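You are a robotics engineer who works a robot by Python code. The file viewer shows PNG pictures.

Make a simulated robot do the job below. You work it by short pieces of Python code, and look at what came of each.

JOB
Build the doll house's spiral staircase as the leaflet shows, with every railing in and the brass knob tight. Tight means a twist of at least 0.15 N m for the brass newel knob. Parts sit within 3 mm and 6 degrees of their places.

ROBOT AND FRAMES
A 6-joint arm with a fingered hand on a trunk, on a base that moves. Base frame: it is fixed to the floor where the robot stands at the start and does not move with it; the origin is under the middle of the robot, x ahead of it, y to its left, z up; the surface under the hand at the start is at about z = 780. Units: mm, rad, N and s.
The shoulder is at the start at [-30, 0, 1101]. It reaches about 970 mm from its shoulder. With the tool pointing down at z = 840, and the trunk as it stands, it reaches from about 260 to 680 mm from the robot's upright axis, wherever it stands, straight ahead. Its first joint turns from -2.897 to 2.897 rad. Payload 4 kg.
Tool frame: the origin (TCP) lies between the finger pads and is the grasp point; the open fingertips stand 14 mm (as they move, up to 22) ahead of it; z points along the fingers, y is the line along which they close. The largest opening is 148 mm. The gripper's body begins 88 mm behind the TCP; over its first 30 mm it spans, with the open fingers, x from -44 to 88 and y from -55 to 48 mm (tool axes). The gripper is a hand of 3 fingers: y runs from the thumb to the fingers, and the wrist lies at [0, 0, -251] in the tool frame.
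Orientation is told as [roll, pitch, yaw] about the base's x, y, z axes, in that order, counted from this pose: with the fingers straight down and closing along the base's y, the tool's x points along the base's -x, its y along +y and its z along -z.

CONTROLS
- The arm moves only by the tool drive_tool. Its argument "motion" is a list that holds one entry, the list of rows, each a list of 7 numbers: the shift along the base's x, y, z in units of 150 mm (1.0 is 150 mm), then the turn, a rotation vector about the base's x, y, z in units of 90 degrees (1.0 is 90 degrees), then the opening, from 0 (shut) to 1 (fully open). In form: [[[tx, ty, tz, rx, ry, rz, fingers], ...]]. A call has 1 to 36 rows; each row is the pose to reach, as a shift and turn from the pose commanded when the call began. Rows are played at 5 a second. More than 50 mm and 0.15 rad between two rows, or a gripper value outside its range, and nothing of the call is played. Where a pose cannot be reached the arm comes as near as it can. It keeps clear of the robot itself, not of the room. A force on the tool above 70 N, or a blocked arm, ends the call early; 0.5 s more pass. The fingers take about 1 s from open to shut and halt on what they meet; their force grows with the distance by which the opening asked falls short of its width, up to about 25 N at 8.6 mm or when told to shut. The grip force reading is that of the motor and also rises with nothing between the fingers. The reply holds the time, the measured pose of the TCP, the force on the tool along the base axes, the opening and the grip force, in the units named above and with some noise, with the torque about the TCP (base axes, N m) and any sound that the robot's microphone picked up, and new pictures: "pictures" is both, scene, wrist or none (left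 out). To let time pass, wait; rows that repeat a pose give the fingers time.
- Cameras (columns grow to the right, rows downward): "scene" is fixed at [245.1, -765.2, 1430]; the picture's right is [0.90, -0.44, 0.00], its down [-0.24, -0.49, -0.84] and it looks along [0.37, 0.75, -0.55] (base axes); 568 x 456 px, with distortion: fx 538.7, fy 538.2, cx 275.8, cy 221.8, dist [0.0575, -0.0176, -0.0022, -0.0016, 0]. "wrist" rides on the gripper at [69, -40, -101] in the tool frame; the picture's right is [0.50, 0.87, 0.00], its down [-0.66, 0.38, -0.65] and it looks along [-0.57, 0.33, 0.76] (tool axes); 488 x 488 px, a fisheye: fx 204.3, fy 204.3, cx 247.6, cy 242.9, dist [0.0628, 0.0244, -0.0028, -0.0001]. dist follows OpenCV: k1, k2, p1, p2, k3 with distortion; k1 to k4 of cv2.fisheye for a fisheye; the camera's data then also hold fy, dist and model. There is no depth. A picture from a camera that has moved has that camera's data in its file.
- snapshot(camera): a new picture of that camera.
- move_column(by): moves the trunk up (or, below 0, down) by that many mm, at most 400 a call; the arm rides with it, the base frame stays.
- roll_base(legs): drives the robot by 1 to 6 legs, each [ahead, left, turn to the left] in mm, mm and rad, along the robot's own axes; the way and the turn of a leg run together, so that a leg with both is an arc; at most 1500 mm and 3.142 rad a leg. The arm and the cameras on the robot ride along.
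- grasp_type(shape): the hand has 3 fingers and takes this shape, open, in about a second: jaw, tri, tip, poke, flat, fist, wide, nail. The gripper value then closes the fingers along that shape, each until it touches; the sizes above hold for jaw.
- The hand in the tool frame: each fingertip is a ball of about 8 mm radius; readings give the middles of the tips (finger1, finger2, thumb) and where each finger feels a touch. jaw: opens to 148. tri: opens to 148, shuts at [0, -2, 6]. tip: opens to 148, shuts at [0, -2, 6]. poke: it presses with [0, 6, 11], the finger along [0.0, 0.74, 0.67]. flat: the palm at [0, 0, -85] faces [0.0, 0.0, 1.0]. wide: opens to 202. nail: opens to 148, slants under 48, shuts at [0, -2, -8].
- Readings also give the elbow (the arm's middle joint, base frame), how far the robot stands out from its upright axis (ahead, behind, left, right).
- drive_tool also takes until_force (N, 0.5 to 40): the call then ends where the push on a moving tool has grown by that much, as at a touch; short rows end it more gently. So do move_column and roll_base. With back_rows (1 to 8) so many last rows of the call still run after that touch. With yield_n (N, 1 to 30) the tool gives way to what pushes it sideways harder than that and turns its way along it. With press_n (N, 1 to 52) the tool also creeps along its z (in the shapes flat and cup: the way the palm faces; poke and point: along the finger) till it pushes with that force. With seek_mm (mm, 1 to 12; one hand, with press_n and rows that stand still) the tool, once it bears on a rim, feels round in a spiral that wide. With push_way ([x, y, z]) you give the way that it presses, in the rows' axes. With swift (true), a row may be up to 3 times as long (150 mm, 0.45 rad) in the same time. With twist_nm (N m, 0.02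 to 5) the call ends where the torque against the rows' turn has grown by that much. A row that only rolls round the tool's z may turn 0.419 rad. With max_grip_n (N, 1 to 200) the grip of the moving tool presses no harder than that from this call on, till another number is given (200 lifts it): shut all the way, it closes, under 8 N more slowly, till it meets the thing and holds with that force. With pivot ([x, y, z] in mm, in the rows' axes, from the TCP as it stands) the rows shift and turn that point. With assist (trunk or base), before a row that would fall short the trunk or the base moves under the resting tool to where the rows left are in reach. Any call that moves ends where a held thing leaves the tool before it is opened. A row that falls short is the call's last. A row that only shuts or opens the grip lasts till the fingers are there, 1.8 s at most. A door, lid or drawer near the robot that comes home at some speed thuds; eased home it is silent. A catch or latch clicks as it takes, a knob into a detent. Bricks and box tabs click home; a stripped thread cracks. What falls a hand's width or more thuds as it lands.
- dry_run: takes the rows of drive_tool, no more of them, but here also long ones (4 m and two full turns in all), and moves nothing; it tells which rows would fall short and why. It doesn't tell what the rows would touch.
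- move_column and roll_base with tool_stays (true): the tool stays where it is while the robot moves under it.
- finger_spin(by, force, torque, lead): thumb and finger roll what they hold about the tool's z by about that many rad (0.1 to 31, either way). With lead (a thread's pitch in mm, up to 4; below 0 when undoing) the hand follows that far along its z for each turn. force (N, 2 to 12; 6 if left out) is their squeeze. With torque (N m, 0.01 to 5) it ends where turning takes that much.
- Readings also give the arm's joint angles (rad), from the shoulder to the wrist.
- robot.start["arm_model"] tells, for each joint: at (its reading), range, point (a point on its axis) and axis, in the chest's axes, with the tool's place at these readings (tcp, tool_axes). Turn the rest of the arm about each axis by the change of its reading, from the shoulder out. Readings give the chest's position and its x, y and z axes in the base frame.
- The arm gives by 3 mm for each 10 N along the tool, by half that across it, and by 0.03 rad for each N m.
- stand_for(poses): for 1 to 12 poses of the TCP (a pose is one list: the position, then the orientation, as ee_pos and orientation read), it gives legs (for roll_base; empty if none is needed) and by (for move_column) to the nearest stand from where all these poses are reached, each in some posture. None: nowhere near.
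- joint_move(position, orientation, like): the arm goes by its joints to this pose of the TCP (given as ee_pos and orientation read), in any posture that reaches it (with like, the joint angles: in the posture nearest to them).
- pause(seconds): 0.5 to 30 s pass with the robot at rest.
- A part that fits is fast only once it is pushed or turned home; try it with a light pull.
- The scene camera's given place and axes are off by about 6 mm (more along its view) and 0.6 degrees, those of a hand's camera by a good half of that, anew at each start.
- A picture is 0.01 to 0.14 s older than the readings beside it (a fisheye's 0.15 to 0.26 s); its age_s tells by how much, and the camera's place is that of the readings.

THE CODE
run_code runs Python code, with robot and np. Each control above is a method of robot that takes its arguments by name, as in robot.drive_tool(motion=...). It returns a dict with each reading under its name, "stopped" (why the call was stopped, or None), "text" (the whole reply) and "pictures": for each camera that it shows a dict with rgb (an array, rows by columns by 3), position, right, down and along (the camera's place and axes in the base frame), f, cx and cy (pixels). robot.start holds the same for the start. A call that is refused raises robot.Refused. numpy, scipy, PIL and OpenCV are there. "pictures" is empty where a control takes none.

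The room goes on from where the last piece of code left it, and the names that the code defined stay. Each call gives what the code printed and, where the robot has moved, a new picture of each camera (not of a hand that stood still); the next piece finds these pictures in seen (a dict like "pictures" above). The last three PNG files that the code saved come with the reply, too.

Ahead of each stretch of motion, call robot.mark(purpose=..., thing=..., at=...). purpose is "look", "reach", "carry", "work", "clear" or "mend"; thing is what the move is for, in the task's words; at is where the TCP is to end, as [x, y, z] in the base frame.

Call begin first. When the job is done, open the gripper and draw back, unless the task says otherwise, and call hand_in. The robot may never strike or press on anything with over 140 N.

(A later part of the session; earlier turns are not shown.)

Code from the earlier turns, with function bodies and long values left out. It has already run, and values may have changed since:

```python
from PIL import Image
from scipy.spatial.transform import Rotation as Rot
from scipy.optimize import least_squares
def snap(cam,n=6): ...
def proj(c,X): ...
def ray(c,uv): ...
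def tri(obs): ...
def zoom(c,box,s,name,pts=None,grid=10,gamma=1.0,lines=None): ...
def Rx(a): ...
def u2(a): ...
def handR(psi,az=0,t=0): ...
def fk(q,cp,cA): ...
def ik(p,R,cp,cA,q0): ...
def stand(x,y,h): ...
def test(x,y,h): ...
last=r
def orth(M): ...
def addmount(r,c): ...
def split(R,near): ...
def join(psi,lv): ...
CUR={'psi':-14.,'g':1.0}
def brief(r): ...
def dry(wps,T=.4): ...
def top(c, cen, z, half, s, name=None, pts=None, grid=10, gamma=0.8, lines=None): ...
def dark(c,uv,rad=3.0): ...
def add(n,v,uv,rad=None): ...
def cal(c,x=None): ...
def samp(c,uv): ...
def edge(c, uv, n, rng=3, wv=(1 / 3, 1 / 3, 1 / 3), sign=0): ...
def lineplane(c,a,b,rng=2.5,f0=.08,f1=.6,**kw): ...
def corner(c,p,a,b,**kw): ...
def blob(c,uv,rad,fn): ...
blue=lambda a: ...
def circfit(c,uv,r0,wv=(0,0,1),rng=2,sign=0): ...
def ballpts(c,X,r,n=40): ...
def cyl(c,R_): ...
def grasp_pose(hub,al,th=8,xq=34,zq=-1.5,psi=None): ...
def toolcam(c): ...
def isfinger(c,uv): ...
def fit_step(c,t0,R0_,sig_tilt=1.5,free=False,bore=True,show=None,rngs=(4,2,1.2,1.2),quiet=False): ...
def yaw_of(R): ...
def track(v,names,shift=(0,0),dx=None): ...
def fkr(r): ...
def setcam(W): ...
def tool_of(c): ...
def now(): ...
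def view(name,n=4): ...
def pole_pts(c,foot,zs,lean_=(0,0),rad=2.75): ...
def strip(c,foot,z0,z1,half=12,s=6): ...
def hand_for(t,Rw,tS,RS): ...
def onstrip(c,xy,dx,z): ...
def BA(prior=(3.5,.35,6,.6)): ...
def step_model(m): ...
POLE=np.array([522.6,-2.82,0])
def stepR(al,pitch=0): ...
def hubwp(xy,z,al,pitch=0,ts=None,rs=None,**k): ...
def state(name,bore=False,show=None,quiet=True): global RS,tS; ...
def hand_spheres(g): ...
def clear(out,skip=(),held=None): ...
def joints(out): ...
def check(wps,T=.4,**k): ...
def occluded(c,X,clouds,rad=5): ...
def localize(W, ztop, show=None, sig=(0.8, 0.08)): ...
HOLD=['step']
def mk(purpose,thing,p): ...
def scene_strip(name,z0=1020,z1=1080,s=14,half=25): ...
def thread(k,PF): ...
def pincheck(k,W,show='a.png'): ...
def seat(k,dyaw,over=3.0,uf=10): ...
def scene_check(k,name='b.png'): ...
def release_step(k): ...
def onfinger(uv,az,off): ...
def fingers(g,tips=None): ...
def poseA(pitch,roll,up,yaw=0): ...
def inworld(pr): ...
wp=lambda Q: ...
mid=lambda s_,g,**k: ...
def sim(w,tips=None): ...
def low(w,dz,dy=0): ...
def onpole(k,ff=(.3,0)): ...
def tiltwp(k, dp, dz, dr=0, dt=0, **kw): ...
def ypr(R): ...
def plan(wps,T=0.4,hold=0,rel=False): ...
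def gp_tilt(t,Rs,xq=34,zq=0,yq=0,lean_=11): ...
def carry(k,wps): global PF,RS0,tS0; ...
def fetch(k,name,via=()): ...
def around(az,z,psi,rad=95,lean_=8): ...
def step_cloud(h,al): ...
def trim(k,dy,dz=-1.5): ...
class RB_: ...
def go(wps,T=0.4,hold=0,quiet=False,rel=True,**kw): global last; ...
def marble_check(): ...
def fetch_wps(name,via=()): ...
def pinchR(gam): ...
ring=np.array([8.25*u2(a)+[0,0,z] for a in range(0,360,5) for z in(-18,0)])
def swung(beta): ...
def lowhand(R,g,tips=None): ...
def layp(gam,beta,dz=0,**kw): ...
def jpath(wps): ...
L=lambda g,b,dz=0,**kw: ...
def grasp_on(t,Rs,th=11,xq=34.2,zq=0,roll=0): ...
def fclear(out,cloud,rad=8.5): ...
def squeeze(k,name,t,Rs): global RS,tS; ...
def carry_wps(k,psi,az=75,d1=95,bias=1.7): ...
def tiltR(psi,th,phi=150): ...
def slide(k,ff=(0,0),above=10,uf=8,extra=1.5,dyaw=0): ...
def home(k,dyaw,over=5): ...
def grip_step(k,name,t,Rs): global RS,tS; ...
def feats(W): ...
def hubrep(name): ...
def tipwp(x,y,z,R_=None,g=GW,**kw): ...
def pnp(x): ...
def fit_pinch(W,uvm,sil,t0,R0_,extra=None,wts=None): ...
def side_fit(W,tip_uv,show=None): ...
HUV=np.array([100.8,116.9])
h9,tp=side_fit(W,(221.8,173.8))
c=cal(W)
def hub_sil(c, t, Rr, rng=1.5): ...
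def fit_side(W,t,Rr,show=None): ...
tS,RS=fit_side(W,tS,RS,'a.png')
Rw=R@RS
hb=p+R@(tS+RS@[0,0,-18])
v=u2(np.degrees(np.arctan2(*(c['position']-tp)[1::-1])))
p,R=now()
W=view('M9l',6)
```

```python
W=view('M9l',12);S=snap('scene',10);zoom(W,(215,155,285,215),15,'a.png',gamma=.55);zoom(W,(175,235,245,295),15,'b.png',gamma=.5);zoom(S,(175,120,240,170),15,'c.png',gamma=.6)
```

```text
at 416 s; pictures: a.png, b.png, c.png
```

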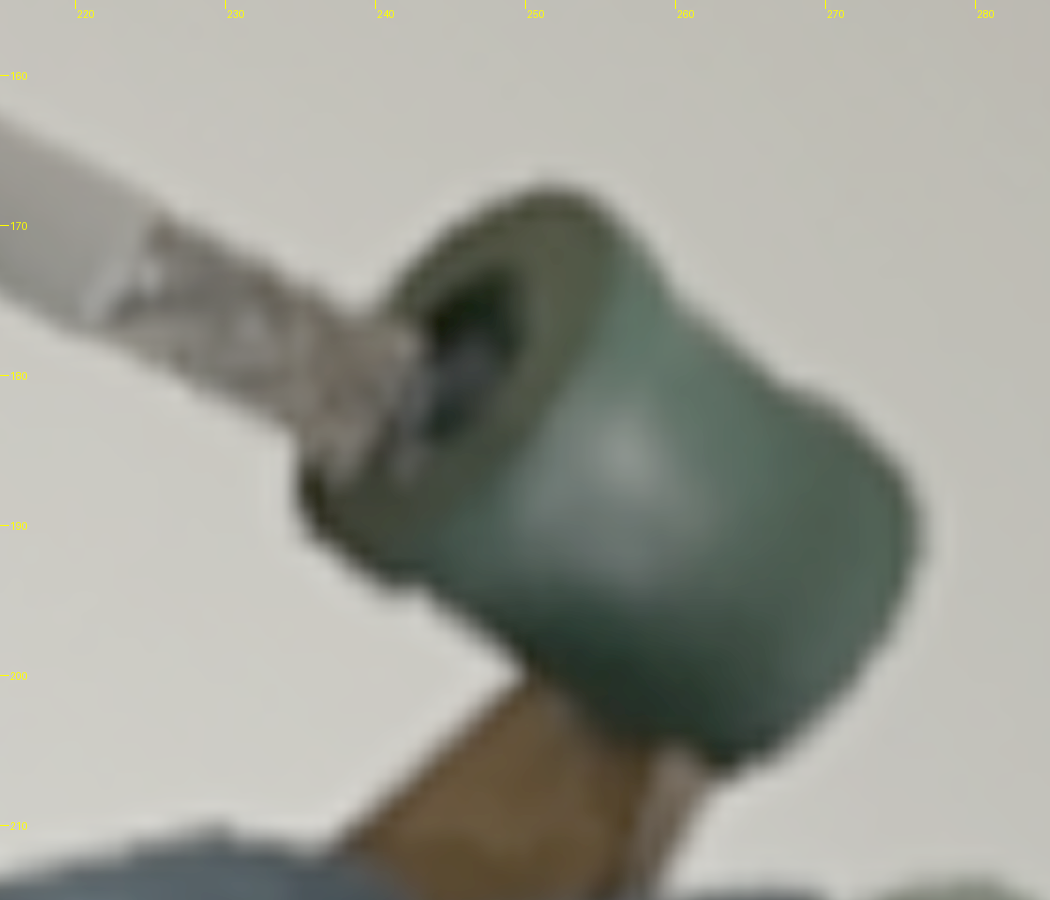

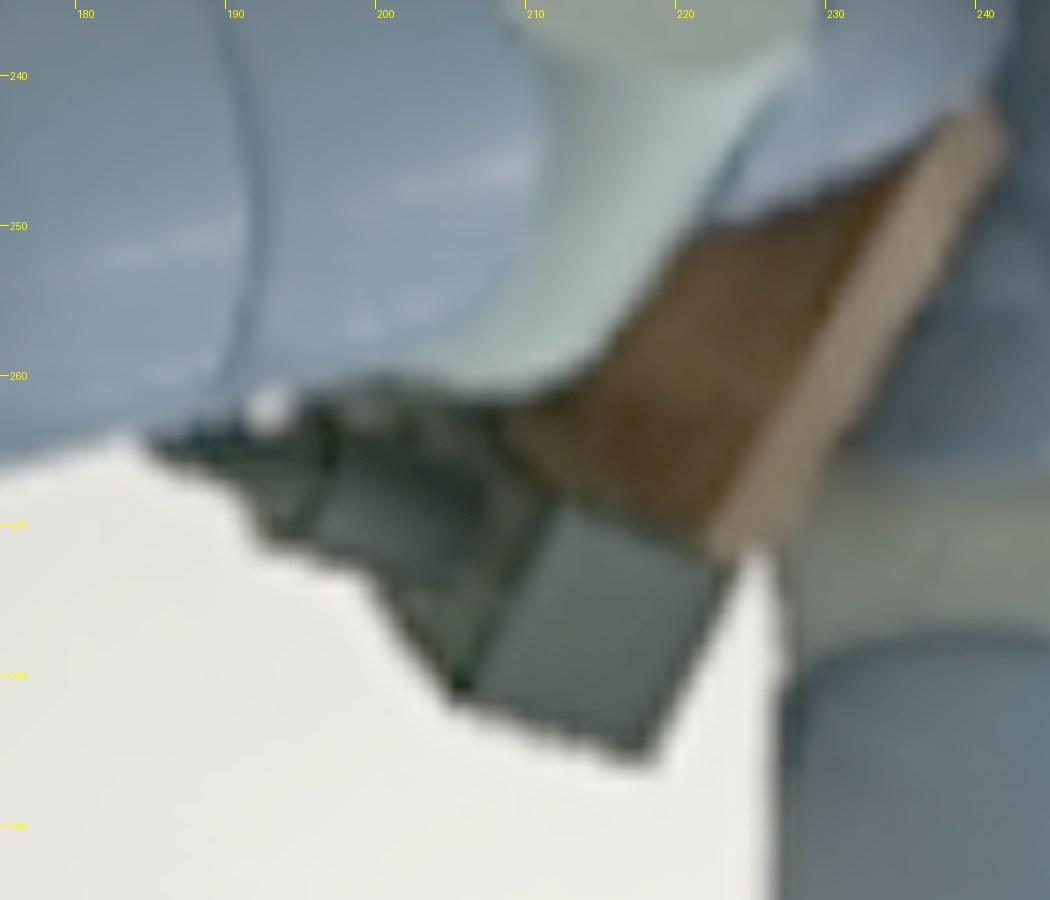

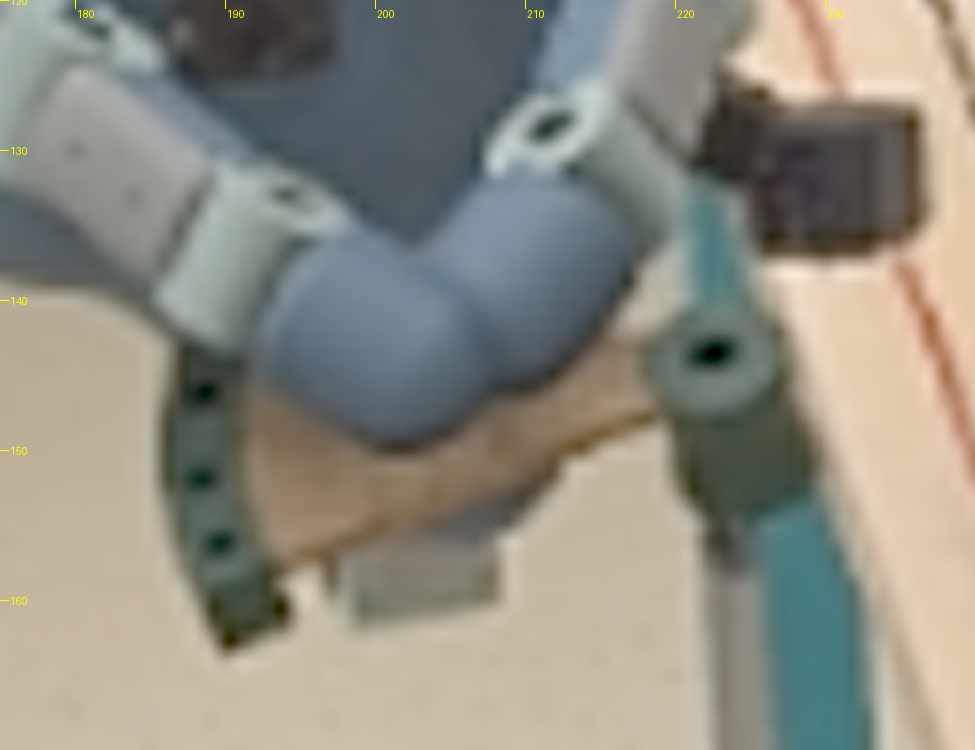

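```python
ct=toolcam(W);cs=cal(S);p,R=now()
Pm=np.array([[0,0,-18],52*u2(-20),61.5*u2(-20),61.5*u2(-20)+[0,0,-9],52*u2(-20)+[0,0,-9],56.6*u2(-15)+[0,0,-24.5]])
uvm=np.array([[245.3,179.5],[224.3,272.8],[218,286],[205.5,281.7],[212.3,268],[184.5,265]])
Ps_=np.array([[0,0,0],56.6*u2(-9),56.6*u2(4.05),56.6*u2(15.05)]);uvs=np.array([[222.5,143.8],[188.5,146],[188.3,151.8],[189.7,156.2]])
def pnp(x):
    Rr=Rot.from_rotvec(x[3:6]).as_matrix()
    return np.r_[((proj(ct,x[:3]+Pm@Rr.T)-uvm)*np.array([1,.7,.7,.7,.5,.3])[:,None]).ravel(),2*(proj(cs,p+(x[:3]+Ps_@Rr.T)@R.T)-uvs-x[6:]).ravel(),x[6:]*.3]
s=least_squares(pnp,np.r_[tS,Rot.from_matrix(RS@Rx(-20)).as_rotvec(),0,0]);print(s.fun.round(1),s.x[6:])
tH,RH=s.x[:3],Rot.from_rotvec(s.x[3:6]).as_matrix();Rw=R@RH;print(tH,RH,'normal',Rw[:,2],np.degrees(np.arccos(Rw[2,2])),'yaw',yaw_of(Rw))
HUV=np.array([118,124.]);h9,tp=side_fit(W,(244,183.5))
tp=h9+[0,0,75.];hb=p+R@(tH+RH@[0,0,-18]);print('hub bottom',hb,'tip',tp,'tip in step',(tp-p-R@tH)@Rw)
zoom(W,(90,100,290,300),5,'a.png',gamma=.6,pts=np.r_[proj(cal(W),[h9+8.25*u2(a) for a in range(0,360,20)]+[tp]),proj(ct,tH+ring[::4]@RH.T)])
print('tips in step',((np.array(last['fingertips'])-tH)@RH).round(1))
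for al_ in(165,180,195):
    w=hubwp(tp[:2],tp[2]+20,al_,0,tH,RH);ps,lv=split(w['R'],-180);Q,o=jpath([dict(w,psi=ps)]);print(al_,w['p'],ps,np.degrees(lv),Q[-1].round(2))
```

```text
[-0.3 -0.1  0.5 -0.2 -0.2  0.2  0.1  0.4  0.4 -0.1 -0.2 -0.7 -0.  -0.5  0.   0.3  0.1 -0.  -0.2  0.2 -0.5 -0.1] [-1.66 -0.27]
[21.21  4.4  15.13] [[-0.94 -0.23 -0.25]
 [-0.18 -0.28  0.94]
 [-0.29  0.93  0.22]] normal [-0.28 -0.24  0.93] 21.48725537175803 yaw 157.87906311103913
ninth hub top [520.97  -0.83 971.99] 39 0.14 range 125.29718496112648
tip at that range [ 521.16   -0.93 1046.73] length 74.7396351372845
hub bottom [ 521.75   -4.83 1046.63] tip [ 520.97   -0.83 1046.99] tip in step [  2.12  -3.47 -18.41]
tips in step [[22.9 -8.1  1. ]
 [28.8 -3.3  1.8]
 [25.9 -5.5 -7.2]]
165 [ 498.73   13.27 1064.86] -162.61211903861414 [-102.66   -4.33    0.  ] [-0.57  0.71  0.    1.98 -1.4   1.95  2.57  0.  ]
180 [ 495.84    7.03 1064.86] -147.61211903861414 [-98.04 -30.75   0.  ] [-0.58  0.64  0.    2.21 -1.59  1.88  2.71  0.  ]
195 [ 494.66    0.26 1064.86] -132.6121190386141 [-86.74 -55.08   0.  ] [-0.55  0.6   0.    2.42 -1.84  1.87  2.86  0.  ]
at 416 s; pictures: a.png
```

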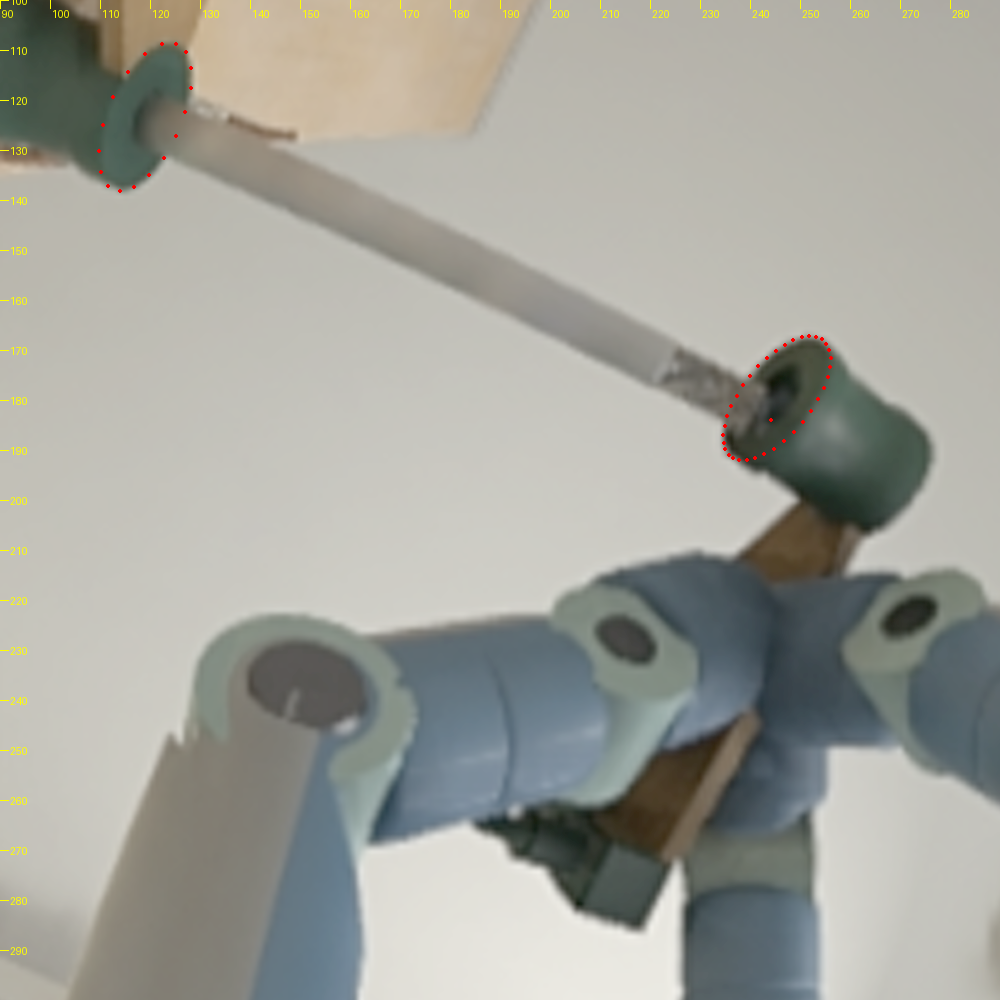

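```python
tS,RS=tH.copy(),RH.copy();cl=step_cloud(np.zeros(3),0)@RS.T+tS;tipsH=np.array(last['fingertips'])
cont=np.r_[ring@RS.T+tS,[tS+RS@(61.5*u2(20)+[0,0,-9]),tS+RS@(52*u2(20)+[0,0,-9])]]
for th in(50,55,60):
  for ps in(-180,-170):
    R_=handR(ps,90,th);z=(cont@R_.T)[:,2];print(th,ps,'hub %.1f corner %.1f pin %.1f'%(z[:-2].min(),z[-2:].min(),(R_@(tS+RS@Pm[5]))[2]),'hand %.1f open %.1f'%(lowhand(R_,0,tipsH),lowhand(R_,16)),'n',(R_@RS)[:,2].round(2),'x',(R_@RS)[:,0].round(2))
RL=handR(-176,90,55);zl=790-(cont@RL.T)[:,2].min();PL=np.array([705,25,zl]);print(PL)
wps=[dict(p=p+[0,3,9],v=25),dict(p=p+[25,35,16],v=80),dict(p=np.array([625,75,1030.]),R=handR(-180,88,75),psi=-180,v=130,w=.4),dict(p=PL+[-8,8,70],R=RL,psi=-176,v=130,w=.4),dict(p=PL+[0,0,12],v=60),dict(p=PL+[0,0,1.5],v=20)]
check(wps,held=cl);dry(wps)
```

```text
50 -180 hub -23.5 corner -25.9 pin -6.0 hand -15.4 open -24.2 n [-0.25 -0.77  0.58] x [-0.94  0.34  0.05]
50 -170 hub -26.6 corner -20.9 pin -3.0 hand -15.1 open -24.0 n [-0.08 -0.79  0.6 ] x [-0.96  0.23  0.17]
55 -180 hub -23.0 corner -25.9 pin -8.7 hand -20.3 open -24.9 n [-0.25 -0.72  0.65] x [-0.94  0.34  0.02]
55 -170 hub -26.3 corner -20.6 pin -5.5 hand -19.8 open -24.7 n [-0.08 -0.74  0.67] x [-0.96  0.25  0.15]
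60 -180 hub -22.3 corner -25.7 pin -11.3 hand -25.6 open -28.3 n [-0.25 -0.66  0.71] x [-0.94  0.34 -0.01]
60 -170 hub -25.8 corner -20.1 pin -7.9 hand -25.0 open -27.7 n [-0.08 -0.68  0.73] x [-0.96  0.26  0.13]
[705.    25.   814.35]
rows 25 {'pole': (5.5, 0.0), 'pegs': (23.5, 24.0)} J5 -1.24..-1.04 J6min 1.32 J7 2.22..2.71 J4min 1.01 err 0.0 maxdq 0.09
25 every row is in reach
fingertips at the last pose, as now bent (base frame): [[707.0, 22.0, 818.0], [700.0, 21.0, 814.0], [705.0, 27.0, 811.0]]
at 416 s; pictures: scene, wrist
```

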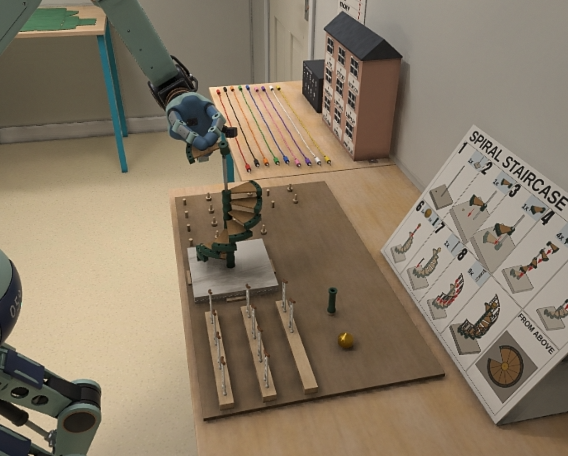

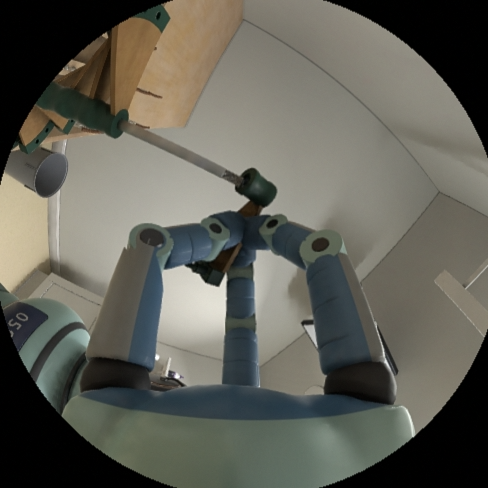

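```python
RL=handR(-176,90,53);zl=790-(cont@RL.T)[:,2].min();PL=np.array([705,25,zl]);print(PL)
wps=[dict(p=p+[0,3,9],v=25),dict(p=p+[25,38,18],v=80),dict(p=np.array([625,78,1030.]),R=handR(-180,88,75),psi=-180,v=130,w=.4),dict(p=PL+[-8,8,70],R=RL,psi=-176,v=130,w=.4),dict(p=PL+[0,0,14],v=60),dict(p=PL+[0,0,2],v=18)]
rows,out=plan(wps);print(clear(out[2:],held=cl))
mk('mend','tenth step of the staircase',PL)
go(wps,hold=2,rel=False)
W=view('M9m',6);zoom(W,(170,130,300,300),6,'a.png',gamma=.6,pts=proj(toolcam(W),tS+np.r_[Pm,ring[::8]]@RS.T))
S=snap('scene',8);p,R=now();u=proj(cal(S),p);zoom(S,(u[0]-40,u[1]-40,u[0]+40,u[1]+40),12,'b.png',gamma=.6)
```

```text
[705.    25.   814.55]
{'pole': (8.0, 0.0)}
t:421.4 | force:[-1.1, -0.9, -0.4] | torque:[0.01, 0.0, 0.0] | grip_width:8.3 | gripper_force:20.2 | fingertips:[[1.4, 3.4, 1.1], [-5.5, 1.8, 4.1], [0.1, -5.2, 2.3]] | joint angles:[-0.417, 1.138, 0.0, 1.038, -1.03, 1.288, 2.225] {'mean force': [0.05, 0.1, 0.02], 'touch': [None, None, [-3.2, -4.8, 6.9]], "joints allow a turn about the tool's z of": [0.698, -5.236]}
  at [704.98  24.6  816.12] psi -175.7 miss [-0.02 -0.4  -0.43] fk-cmd [-0.02 -0.4  -0.43] rows 28
at 421 s; pictures: scene, wrist, a.png, b.png
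```

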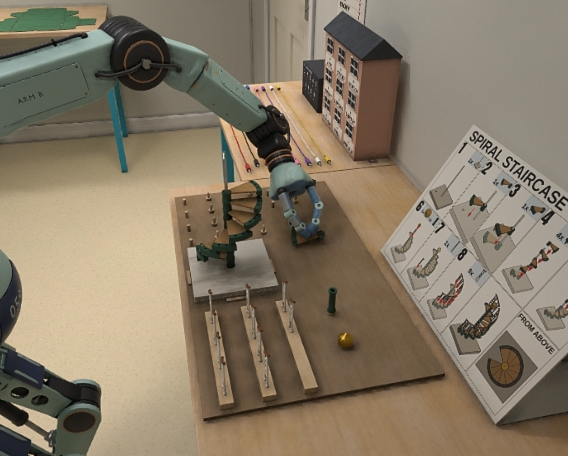

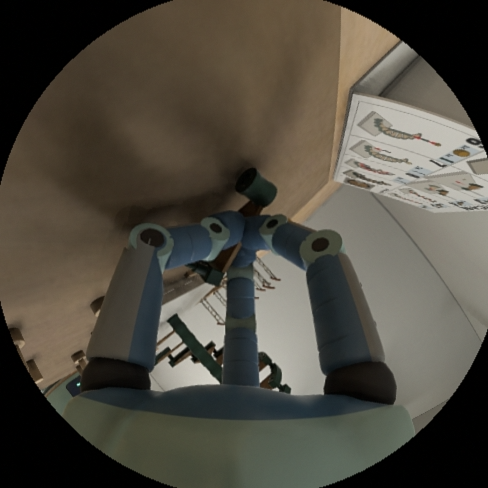

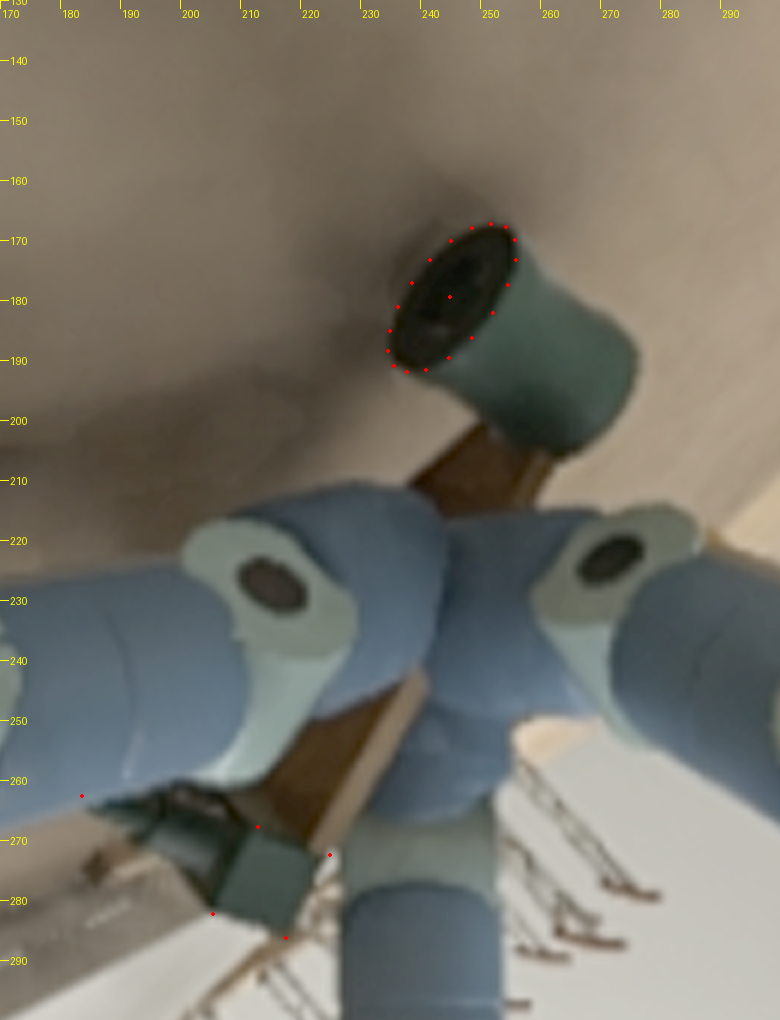

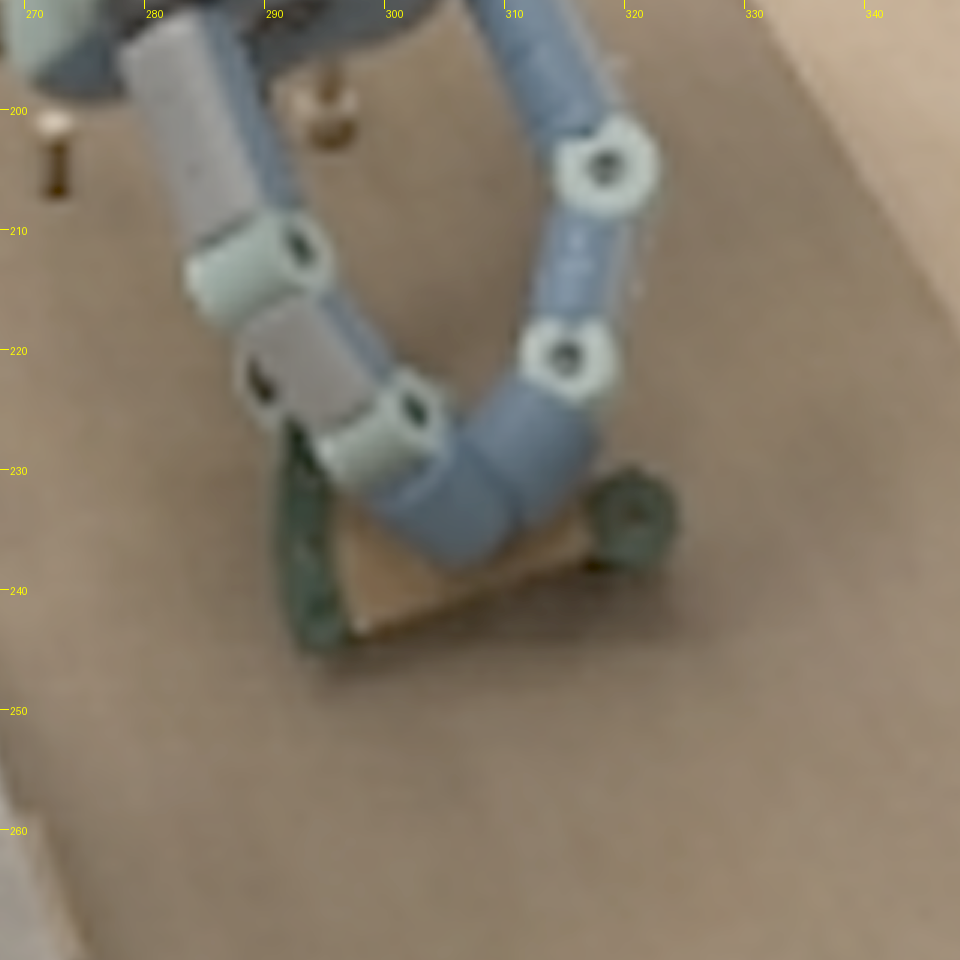

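```python
p,R=now();CUR['g']=4/148
wps=[dict(p=p+[0,0,-1],t=.2),dict(p=p+[0,3,1],g=16,t=.5),dict(p=p+[0,26,3],g=20,v=30),dict(p=p+[4,30,30],R=handR(-182,90,40),psi=-182,g=26,v=70),dict(p=np.array([722,22,880.]),R=handR(-215,90,0),psi=-215,g=34,v=90,w=.55)]
rows,out=plan(wps,.2);print([round(o[2]+lowhand(join(o[3],o[4:7]),o[7]*148)-790,1) for o in out]);check(wps)
mk('mend','tenth step of the staircase',wps[-1]['p'])
go(wps,T=.2,hold=2);HOLD[0]=None
W=view('M9n',6);u=proj(cal(W),[705,20,805]);zoom(W,(u[0]-70,u[1]-70,u[0]+70,u[1]+70),7,'a.png',gamma=.7)
S=snap('scene',8);u=proj(cal(S),[705,20,805]);zoom(S,(u[0]-40,u[1]-40,u[0]+40,u[1]+40),12,'b.png',gamma=.6)
```

```text
[np.float64(5.7), np.float64(4.6), np.float64(3.7), np.float64(2.7), np.float64(2.6), np.float64(2.7), np.float64(2.8), np.float64(4.5), np.float64(15.9), np.float64(28.9), np.float64(35.5), np.float64(40.9), np.float64(46.4), np.float64(52.1), np.float64(57.9), np.float64(63.7), np.float64(69.6), np.float64(75.5), np.float64(77.8)]
rows 20 {'pegs': (18.4, 6.3)} J5 -1.03..-0.02 J6min 1.03 J7 2.06..2.23 J4min 1.01 err 0.0 maxdq 0.11
t:425.9 | force:[0.0, -0.2, 0.2] | torque:[-0.02, 0.0, -0.01] | grip_width:33.2 | gripper_force:0.1 | fingertips:[[20.7, 12.5, 5.6], [-21.2, 11.5, 6.0], [-0.3, -24.0, 6.2]] | joint angles:[-0.115, 0.874, 0.0, 1.04, -0.017, 1.073, 2.063] {'mean force': [0.28, 0.21, 0.31], "joints allow a turn about the tool's z of": [0.873, -5.061]}
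  at [722.55  21.45 881.72] psi -215.2 miss [ 0.55 -0.55  1.72] fk-cmd [ 0.53 -0.87  1.38] rows 21
at 426 s; pictures: scene, wrist, a.png, b.png
```

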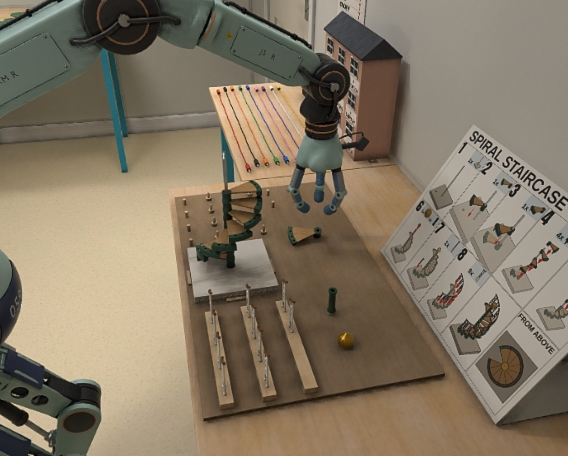

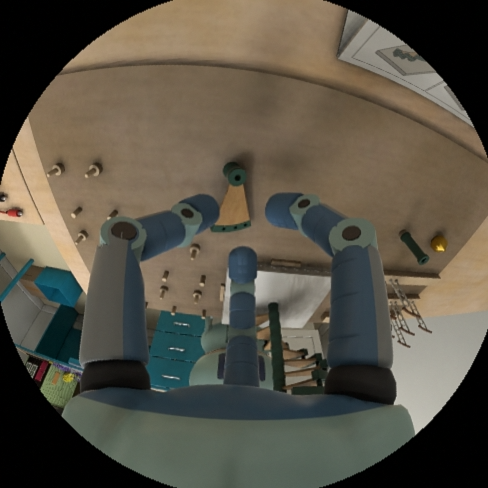

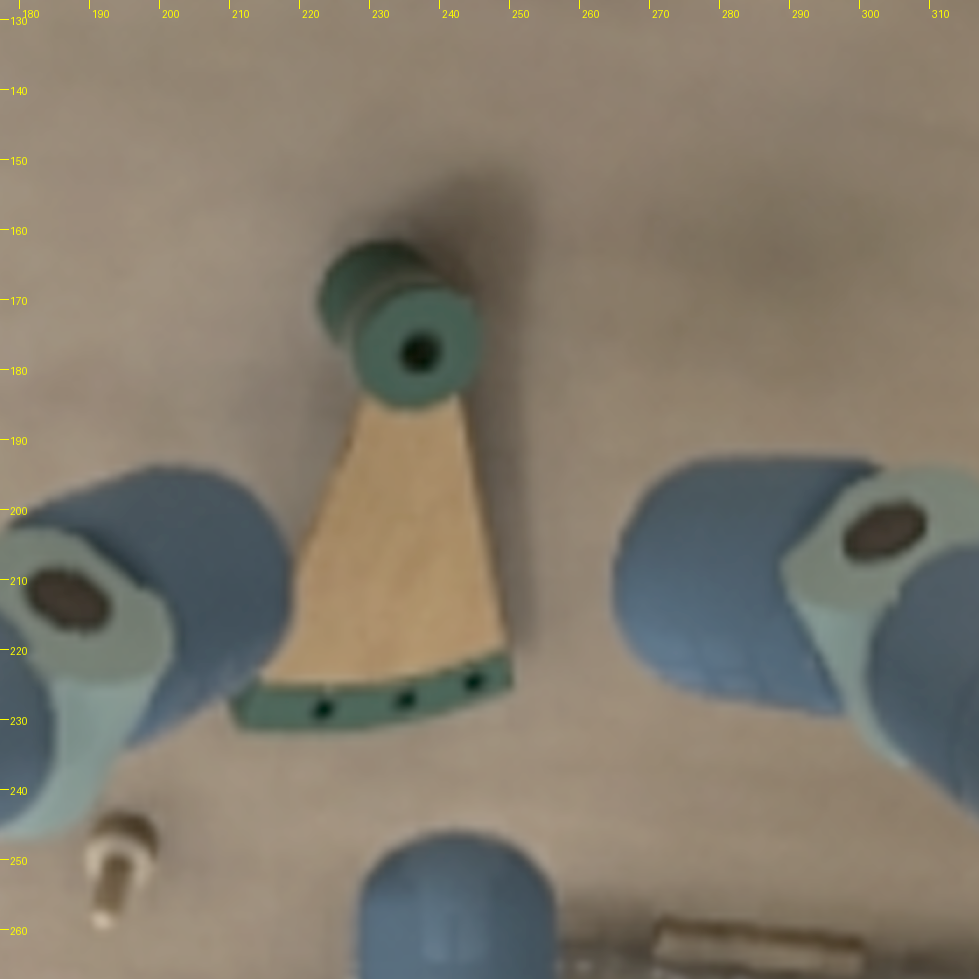

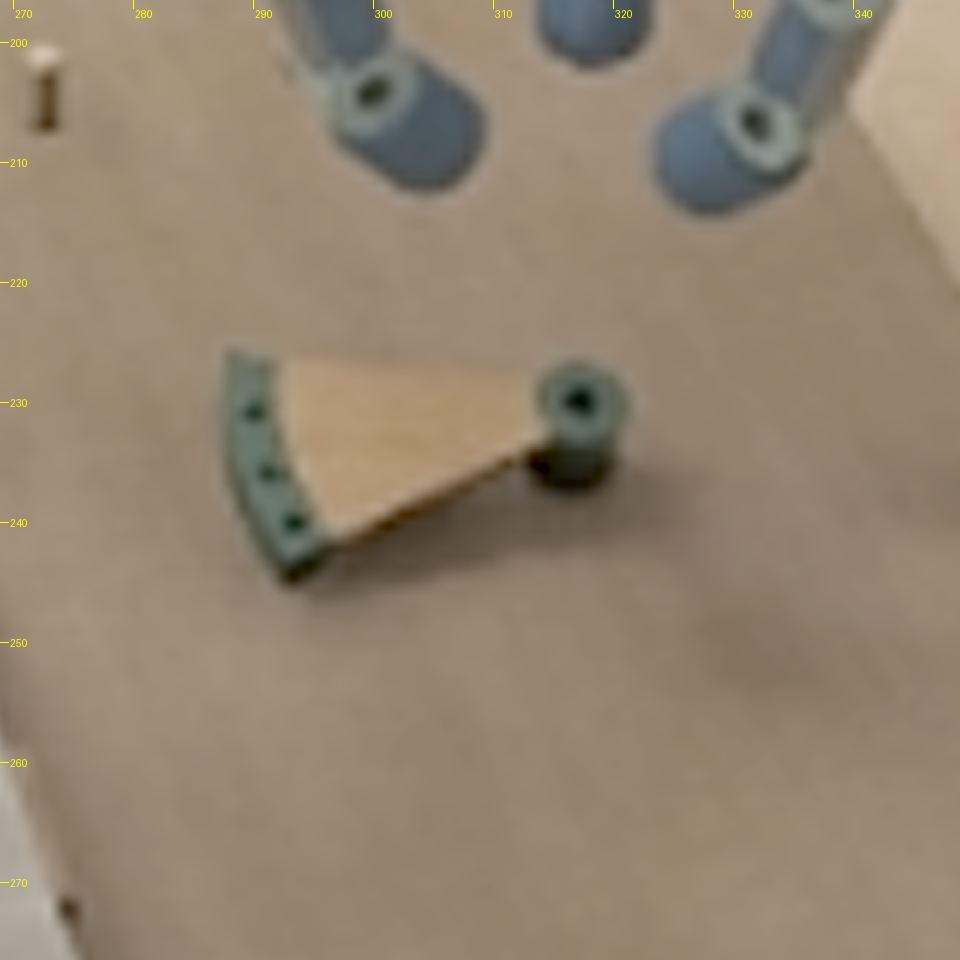

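```python
import inspect
names=[n for n,v in globals().items() if callable(v) and getattr(v,'__module__',None) in ('__main__',None,'builtins') and not n.startswith('_')]
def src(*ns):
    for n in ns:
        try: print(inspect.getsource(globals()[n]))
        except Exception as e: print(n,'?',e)
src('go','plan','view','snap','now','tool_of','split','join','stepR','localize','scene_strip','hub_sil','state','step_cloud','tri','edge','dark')
```

```text
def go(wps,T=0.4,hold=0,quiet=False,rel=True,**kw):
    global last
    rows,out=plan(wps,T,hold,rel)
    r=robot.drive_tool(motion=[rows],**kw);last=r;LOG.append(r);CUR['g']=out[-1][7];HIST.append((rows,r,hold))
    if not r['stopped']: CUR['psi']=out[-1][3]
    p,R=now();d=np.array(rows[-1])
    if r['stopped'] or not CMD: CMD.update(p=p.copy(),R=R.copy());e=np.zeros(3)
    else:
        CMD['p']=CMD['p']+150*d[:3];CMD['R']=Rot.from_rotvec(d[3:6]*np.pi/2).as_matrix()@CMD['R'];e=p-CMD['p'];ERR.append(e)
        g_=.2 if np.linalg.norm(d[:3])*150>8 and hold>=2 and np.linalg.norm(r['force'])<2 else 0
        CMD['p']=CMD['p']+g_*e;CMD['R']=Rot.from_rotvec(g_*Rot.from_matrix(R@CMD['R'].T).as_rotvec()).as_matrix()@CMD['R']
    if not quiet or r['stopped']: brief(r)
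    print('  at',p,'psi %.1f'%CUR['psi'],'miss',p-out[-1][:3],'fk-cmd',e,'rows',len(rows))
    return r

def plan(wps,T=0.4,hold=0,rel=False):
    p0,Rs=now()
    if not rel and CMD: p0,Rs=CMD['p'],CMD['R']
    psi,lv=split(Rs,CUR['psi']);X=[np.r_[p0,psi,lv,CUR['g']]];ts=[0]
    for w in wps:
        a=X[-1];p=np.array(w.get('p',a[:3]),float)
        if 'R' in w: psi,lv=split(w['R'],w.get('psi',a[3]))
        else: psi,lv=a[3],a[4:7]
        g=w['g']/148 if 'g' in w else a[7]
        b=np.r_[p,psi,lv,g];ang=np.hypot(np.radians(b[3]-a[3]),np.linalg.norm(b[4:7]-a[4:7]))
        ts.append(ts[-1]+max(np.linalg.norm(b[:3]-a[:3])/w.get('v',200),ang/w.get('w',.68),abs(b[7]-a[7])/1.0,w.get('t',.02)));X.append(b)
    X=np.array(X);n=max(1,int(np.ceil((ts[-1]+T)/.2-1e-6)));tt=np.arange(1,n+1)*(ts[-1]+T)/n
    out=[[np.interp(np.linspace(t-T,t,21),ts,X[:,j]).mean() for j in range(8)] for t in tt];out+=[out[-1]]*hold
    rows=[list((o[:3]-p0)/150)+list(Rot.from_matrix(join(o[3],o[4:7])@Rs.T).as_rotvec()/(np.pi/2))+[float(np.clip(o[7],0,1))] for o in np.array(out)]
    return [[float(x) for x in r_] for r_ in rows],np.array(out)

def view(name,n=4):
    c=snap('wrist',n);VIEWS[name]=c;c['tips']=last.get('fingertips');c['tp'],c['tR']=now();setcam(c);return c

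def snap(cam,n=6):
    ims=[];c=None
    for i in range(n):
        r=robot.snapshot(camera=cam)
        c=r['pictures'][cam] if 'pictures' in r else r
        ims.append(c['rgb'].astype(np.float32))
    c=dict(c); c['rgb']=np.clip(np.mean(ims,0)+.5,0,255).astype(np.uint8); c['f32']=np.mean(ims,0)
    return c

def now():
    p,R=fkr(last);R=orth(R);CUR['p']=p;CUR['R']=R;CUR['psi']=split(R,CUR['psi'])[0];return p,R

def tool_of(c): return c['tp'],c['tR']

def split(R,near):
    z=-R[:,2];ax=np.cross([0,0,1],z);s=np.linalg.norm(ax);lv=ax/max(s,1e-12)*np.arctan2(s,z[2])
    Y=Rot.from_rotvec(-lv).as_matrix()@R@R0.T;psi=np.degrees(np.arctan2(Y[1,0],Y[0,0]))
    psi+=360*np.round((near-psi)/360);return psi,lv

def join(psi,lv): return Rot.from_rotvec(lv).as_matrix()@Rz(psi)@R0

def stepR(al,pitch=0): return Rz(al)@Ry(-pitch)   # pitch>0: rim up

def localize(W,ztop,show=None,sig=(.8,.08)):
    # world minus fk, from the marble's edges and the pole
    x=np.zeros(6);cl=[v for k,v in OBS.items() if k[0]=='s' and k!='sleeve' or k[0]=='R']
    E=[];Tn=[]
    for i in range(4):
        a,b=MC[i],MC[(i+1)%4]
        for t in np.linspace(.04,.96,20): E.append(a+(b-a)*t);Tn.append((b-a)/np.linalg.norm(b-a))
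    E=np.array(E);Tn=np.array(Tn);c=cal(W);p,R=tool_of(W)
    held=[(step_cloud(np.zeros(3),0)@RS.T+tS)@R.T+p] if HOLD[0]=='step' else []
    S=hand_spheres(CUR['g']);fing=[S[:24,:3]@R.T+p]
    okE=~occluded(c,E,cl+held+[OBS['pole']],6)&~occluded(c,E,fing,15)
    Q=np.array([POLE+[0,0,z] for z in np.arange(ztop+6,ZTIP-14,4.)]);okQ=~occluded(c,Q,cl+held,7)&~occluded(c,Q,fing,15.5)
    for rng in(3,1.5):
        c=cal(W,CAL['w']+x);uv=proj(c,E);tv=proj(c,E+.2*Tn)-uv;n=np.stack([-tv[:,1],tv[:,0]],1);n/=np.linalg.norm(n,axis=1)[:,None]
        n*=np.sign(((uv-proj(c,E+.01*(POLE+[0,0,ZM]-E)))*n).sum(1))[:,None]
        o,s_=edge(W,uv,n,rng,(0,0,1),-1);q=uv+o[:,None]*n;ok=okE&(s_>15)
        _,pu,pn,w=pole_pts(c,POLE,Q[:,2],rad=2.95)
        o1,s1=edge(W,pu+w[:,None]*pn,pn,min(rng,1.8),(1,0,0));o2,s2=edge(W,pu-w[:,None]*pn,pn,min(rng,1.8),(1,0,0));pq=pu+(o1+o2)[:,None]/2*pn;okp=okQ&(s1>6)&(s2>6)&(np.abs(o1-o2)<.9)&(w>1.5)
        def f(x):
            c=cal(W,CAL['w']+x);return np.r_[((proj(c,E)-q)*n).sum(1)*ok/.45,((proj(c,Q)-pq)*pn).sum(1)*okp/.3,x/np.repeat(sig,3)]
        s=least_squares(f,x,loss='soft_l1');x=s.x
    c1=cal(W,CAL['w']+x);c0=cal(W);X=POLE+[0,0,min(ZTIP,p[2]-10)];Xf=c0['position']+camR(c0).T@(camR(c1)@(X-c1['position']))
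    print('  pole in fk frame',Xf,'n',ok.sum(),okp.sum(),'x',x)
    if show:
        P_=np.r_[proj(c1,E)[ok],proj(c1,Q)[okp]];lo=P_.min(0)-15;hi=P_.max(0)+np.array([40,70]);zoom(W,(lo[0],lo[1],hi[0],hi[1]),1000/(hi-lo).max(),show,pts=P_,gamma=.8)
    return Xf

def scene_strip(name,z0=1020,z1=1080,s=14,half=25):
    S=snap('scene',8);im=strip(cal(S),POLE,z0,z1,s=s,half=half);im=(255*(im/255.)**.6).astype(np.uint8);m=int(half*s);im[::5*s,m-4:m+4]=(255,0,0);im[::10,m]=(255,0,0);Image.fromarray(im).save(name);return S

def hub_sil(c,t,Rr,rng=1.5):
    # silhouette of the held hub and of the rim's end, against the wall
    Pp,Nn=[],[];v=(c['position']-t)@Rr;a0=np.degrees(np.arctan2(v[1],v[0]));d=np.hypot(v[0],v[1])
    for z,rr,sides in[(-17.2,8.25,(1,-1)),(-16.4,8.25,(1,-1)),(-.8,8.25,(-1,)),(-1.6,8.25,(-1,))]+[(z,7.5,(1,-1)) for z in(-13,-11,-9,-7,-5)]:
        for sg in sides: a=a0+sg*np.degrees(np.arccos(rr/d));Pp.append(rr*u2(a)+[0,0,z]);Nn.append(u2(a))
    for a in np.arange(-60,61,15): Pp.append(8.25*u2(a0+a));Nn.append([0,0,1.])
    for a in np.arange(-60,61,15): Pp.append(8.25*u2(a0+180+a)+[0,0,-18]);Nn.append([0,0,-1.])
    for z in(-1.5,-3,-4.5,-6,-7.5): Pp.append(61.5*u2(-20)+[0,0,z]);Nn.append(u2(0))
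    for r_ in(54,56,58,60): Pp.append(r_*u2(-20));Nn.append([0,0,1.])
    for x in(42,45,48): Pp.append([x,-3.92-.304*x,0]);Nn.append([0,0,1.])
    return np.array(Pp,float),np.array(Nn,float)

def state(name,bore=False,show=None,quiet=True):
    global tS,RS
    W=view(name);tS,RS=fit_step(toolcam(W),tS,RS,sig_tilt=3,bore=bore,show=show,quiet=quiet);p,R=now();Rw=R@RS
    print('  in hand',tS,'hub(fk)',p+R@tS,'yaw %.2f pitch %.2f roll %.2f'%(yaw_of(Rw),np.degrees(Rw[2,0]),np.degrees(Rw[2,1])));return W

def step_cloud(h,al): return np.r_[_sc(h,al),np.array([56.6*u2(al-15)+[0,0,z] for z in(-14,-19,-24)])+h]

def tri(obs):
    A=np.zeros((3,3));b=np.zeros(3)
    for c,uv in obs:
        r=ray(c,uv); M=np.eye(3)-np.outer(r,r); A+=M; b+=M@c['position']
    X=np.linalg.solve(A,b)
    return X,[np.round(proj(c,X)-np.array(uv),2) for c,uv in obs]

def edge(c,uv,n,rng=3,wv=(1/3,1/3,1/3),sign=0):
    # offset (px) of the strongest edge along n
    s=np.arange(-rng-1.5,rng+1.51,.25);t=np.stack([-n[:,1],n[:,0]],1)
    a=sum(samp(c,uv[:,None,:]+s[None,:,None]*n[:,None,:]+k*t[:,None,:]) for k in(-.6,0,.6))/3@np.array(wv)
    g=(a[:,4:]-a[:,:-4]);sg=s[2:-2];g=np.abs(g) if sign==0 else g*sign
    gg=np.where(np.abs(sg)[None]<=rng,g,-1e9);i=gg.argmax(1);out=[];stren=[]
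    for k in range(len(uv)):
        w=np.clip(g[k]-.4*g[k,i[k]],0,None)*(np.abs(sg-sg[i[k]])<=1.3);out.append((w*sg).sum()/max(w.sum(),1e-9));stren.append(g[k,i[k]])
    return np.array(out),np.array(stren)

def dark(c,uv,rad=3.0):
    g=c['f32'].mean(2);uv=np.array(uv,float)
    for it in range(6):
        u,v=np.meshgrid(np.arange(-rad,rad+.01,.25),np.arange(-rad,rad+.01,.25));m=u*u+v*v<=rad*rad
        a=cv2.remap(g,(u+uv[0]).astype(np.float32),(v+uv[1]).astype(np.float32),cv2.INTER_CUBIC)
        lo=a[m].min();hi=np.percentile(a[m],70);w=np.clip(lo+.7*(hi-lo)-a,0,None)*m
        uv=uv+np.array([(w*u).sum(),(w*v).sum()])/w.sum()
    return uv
at 426 s; pictures: none, as the robot has not moved
```

```python
W=view('M9o',8);S=snap('scene',8)
Image.fromarray(W['rgb']).resize((976,976),Image.BICUBIC).save('a.png');Image.fromarray(S['rgb']).resize((1136,912),Image.BICUBIC).save('b.png')
zoom(W,(180,140,300,260),8,'c.png',gamma=.8)
print(now(),last['joint angles'],last.get('fingertips'))
print(tri([(cal(W),(236.7,176.7)),(cal(S),(317.3,230))]))
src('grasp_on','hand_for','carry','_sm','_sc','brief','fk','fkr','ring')
```

```text
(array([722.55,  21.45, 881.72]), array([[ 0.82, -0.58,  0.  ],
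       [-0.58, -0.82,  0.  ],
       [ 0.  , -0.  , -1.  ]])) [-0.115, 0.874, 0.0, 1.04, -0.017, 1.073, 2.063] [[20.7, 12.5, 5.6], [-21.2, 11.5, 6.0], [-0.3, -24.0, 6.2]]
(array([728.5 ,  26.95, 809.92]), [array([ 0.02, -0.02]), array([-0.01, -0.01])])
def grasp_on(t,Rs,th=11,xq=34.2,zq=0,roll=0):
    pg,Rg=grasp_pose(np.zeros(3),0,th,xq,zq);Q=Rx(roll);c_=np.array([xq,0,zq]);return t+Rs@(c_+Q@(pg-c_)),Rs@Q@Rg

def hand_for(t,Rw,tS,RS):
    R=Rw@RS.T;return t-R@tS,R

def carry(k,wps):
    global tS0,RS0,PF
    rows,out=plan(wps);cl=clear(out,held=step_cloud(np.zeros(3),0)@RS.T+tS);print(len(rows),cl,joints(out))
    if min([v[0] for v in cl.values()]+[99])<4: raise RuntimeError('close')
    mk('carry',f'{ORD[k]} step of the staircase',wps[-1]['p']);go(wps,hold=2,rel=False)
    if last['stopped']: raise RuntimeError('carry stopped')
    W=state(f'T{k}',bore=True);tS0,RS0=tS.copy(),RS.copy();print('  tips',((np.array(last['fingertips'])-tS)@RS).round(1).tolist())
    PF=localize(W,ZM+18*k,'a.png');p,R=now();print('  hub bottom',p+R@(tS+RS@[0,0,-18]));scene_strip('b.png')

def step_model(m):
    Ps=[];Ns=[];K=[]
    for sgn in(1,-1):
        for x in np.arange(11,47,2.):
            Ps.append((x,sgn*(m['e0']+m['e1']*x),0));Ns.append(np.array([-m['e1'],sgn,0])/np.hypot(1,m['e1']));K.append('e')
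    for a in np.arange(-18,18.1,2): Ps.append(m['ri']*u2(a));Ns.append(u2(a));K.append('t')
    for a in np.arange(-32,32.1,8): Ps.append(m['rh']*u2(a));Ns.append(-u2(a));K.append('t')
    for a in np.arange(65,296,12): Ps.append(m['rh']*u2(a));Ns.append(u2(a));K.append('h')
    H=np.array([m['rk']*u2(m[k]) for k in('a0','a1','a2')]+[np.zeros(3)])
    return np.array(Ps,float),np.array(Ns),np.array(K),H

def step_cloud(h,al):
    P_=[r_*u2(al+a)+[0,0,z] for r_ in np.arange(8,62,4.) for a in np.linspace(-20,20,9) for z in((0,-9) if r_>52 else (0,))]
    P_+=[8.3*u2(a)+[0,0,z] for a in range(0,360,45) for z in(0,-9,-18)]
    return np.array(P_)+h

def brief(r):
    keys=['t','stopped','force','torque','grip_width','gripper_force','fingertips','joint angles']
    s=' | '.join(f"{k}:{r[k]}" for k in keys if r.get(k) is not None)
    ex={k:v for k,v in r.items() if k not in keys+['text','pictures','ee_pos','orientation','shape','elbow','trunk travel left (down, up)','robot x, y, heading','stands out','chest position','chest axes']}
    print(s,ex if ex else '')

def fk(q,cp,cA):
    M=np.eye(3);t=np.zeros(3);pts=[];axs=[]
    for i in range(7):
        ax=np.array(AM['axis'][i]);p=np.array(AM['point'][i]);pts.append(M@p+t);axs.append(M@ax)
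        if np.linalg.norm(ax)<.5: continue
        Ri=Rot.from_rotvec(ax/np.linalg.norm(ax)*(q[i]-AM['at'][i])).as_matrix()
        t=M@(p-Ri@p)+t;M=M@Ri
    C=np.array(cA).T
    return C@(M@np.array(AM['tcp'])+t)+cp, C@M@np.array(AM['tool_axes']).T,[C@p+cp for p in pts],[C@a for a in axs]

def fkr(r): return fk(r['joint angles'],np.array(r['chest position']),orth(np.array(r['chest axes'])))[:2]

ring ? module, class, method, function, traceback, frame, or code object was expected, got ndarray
at 426 s; pictures: a.png, b.png, c.png
```

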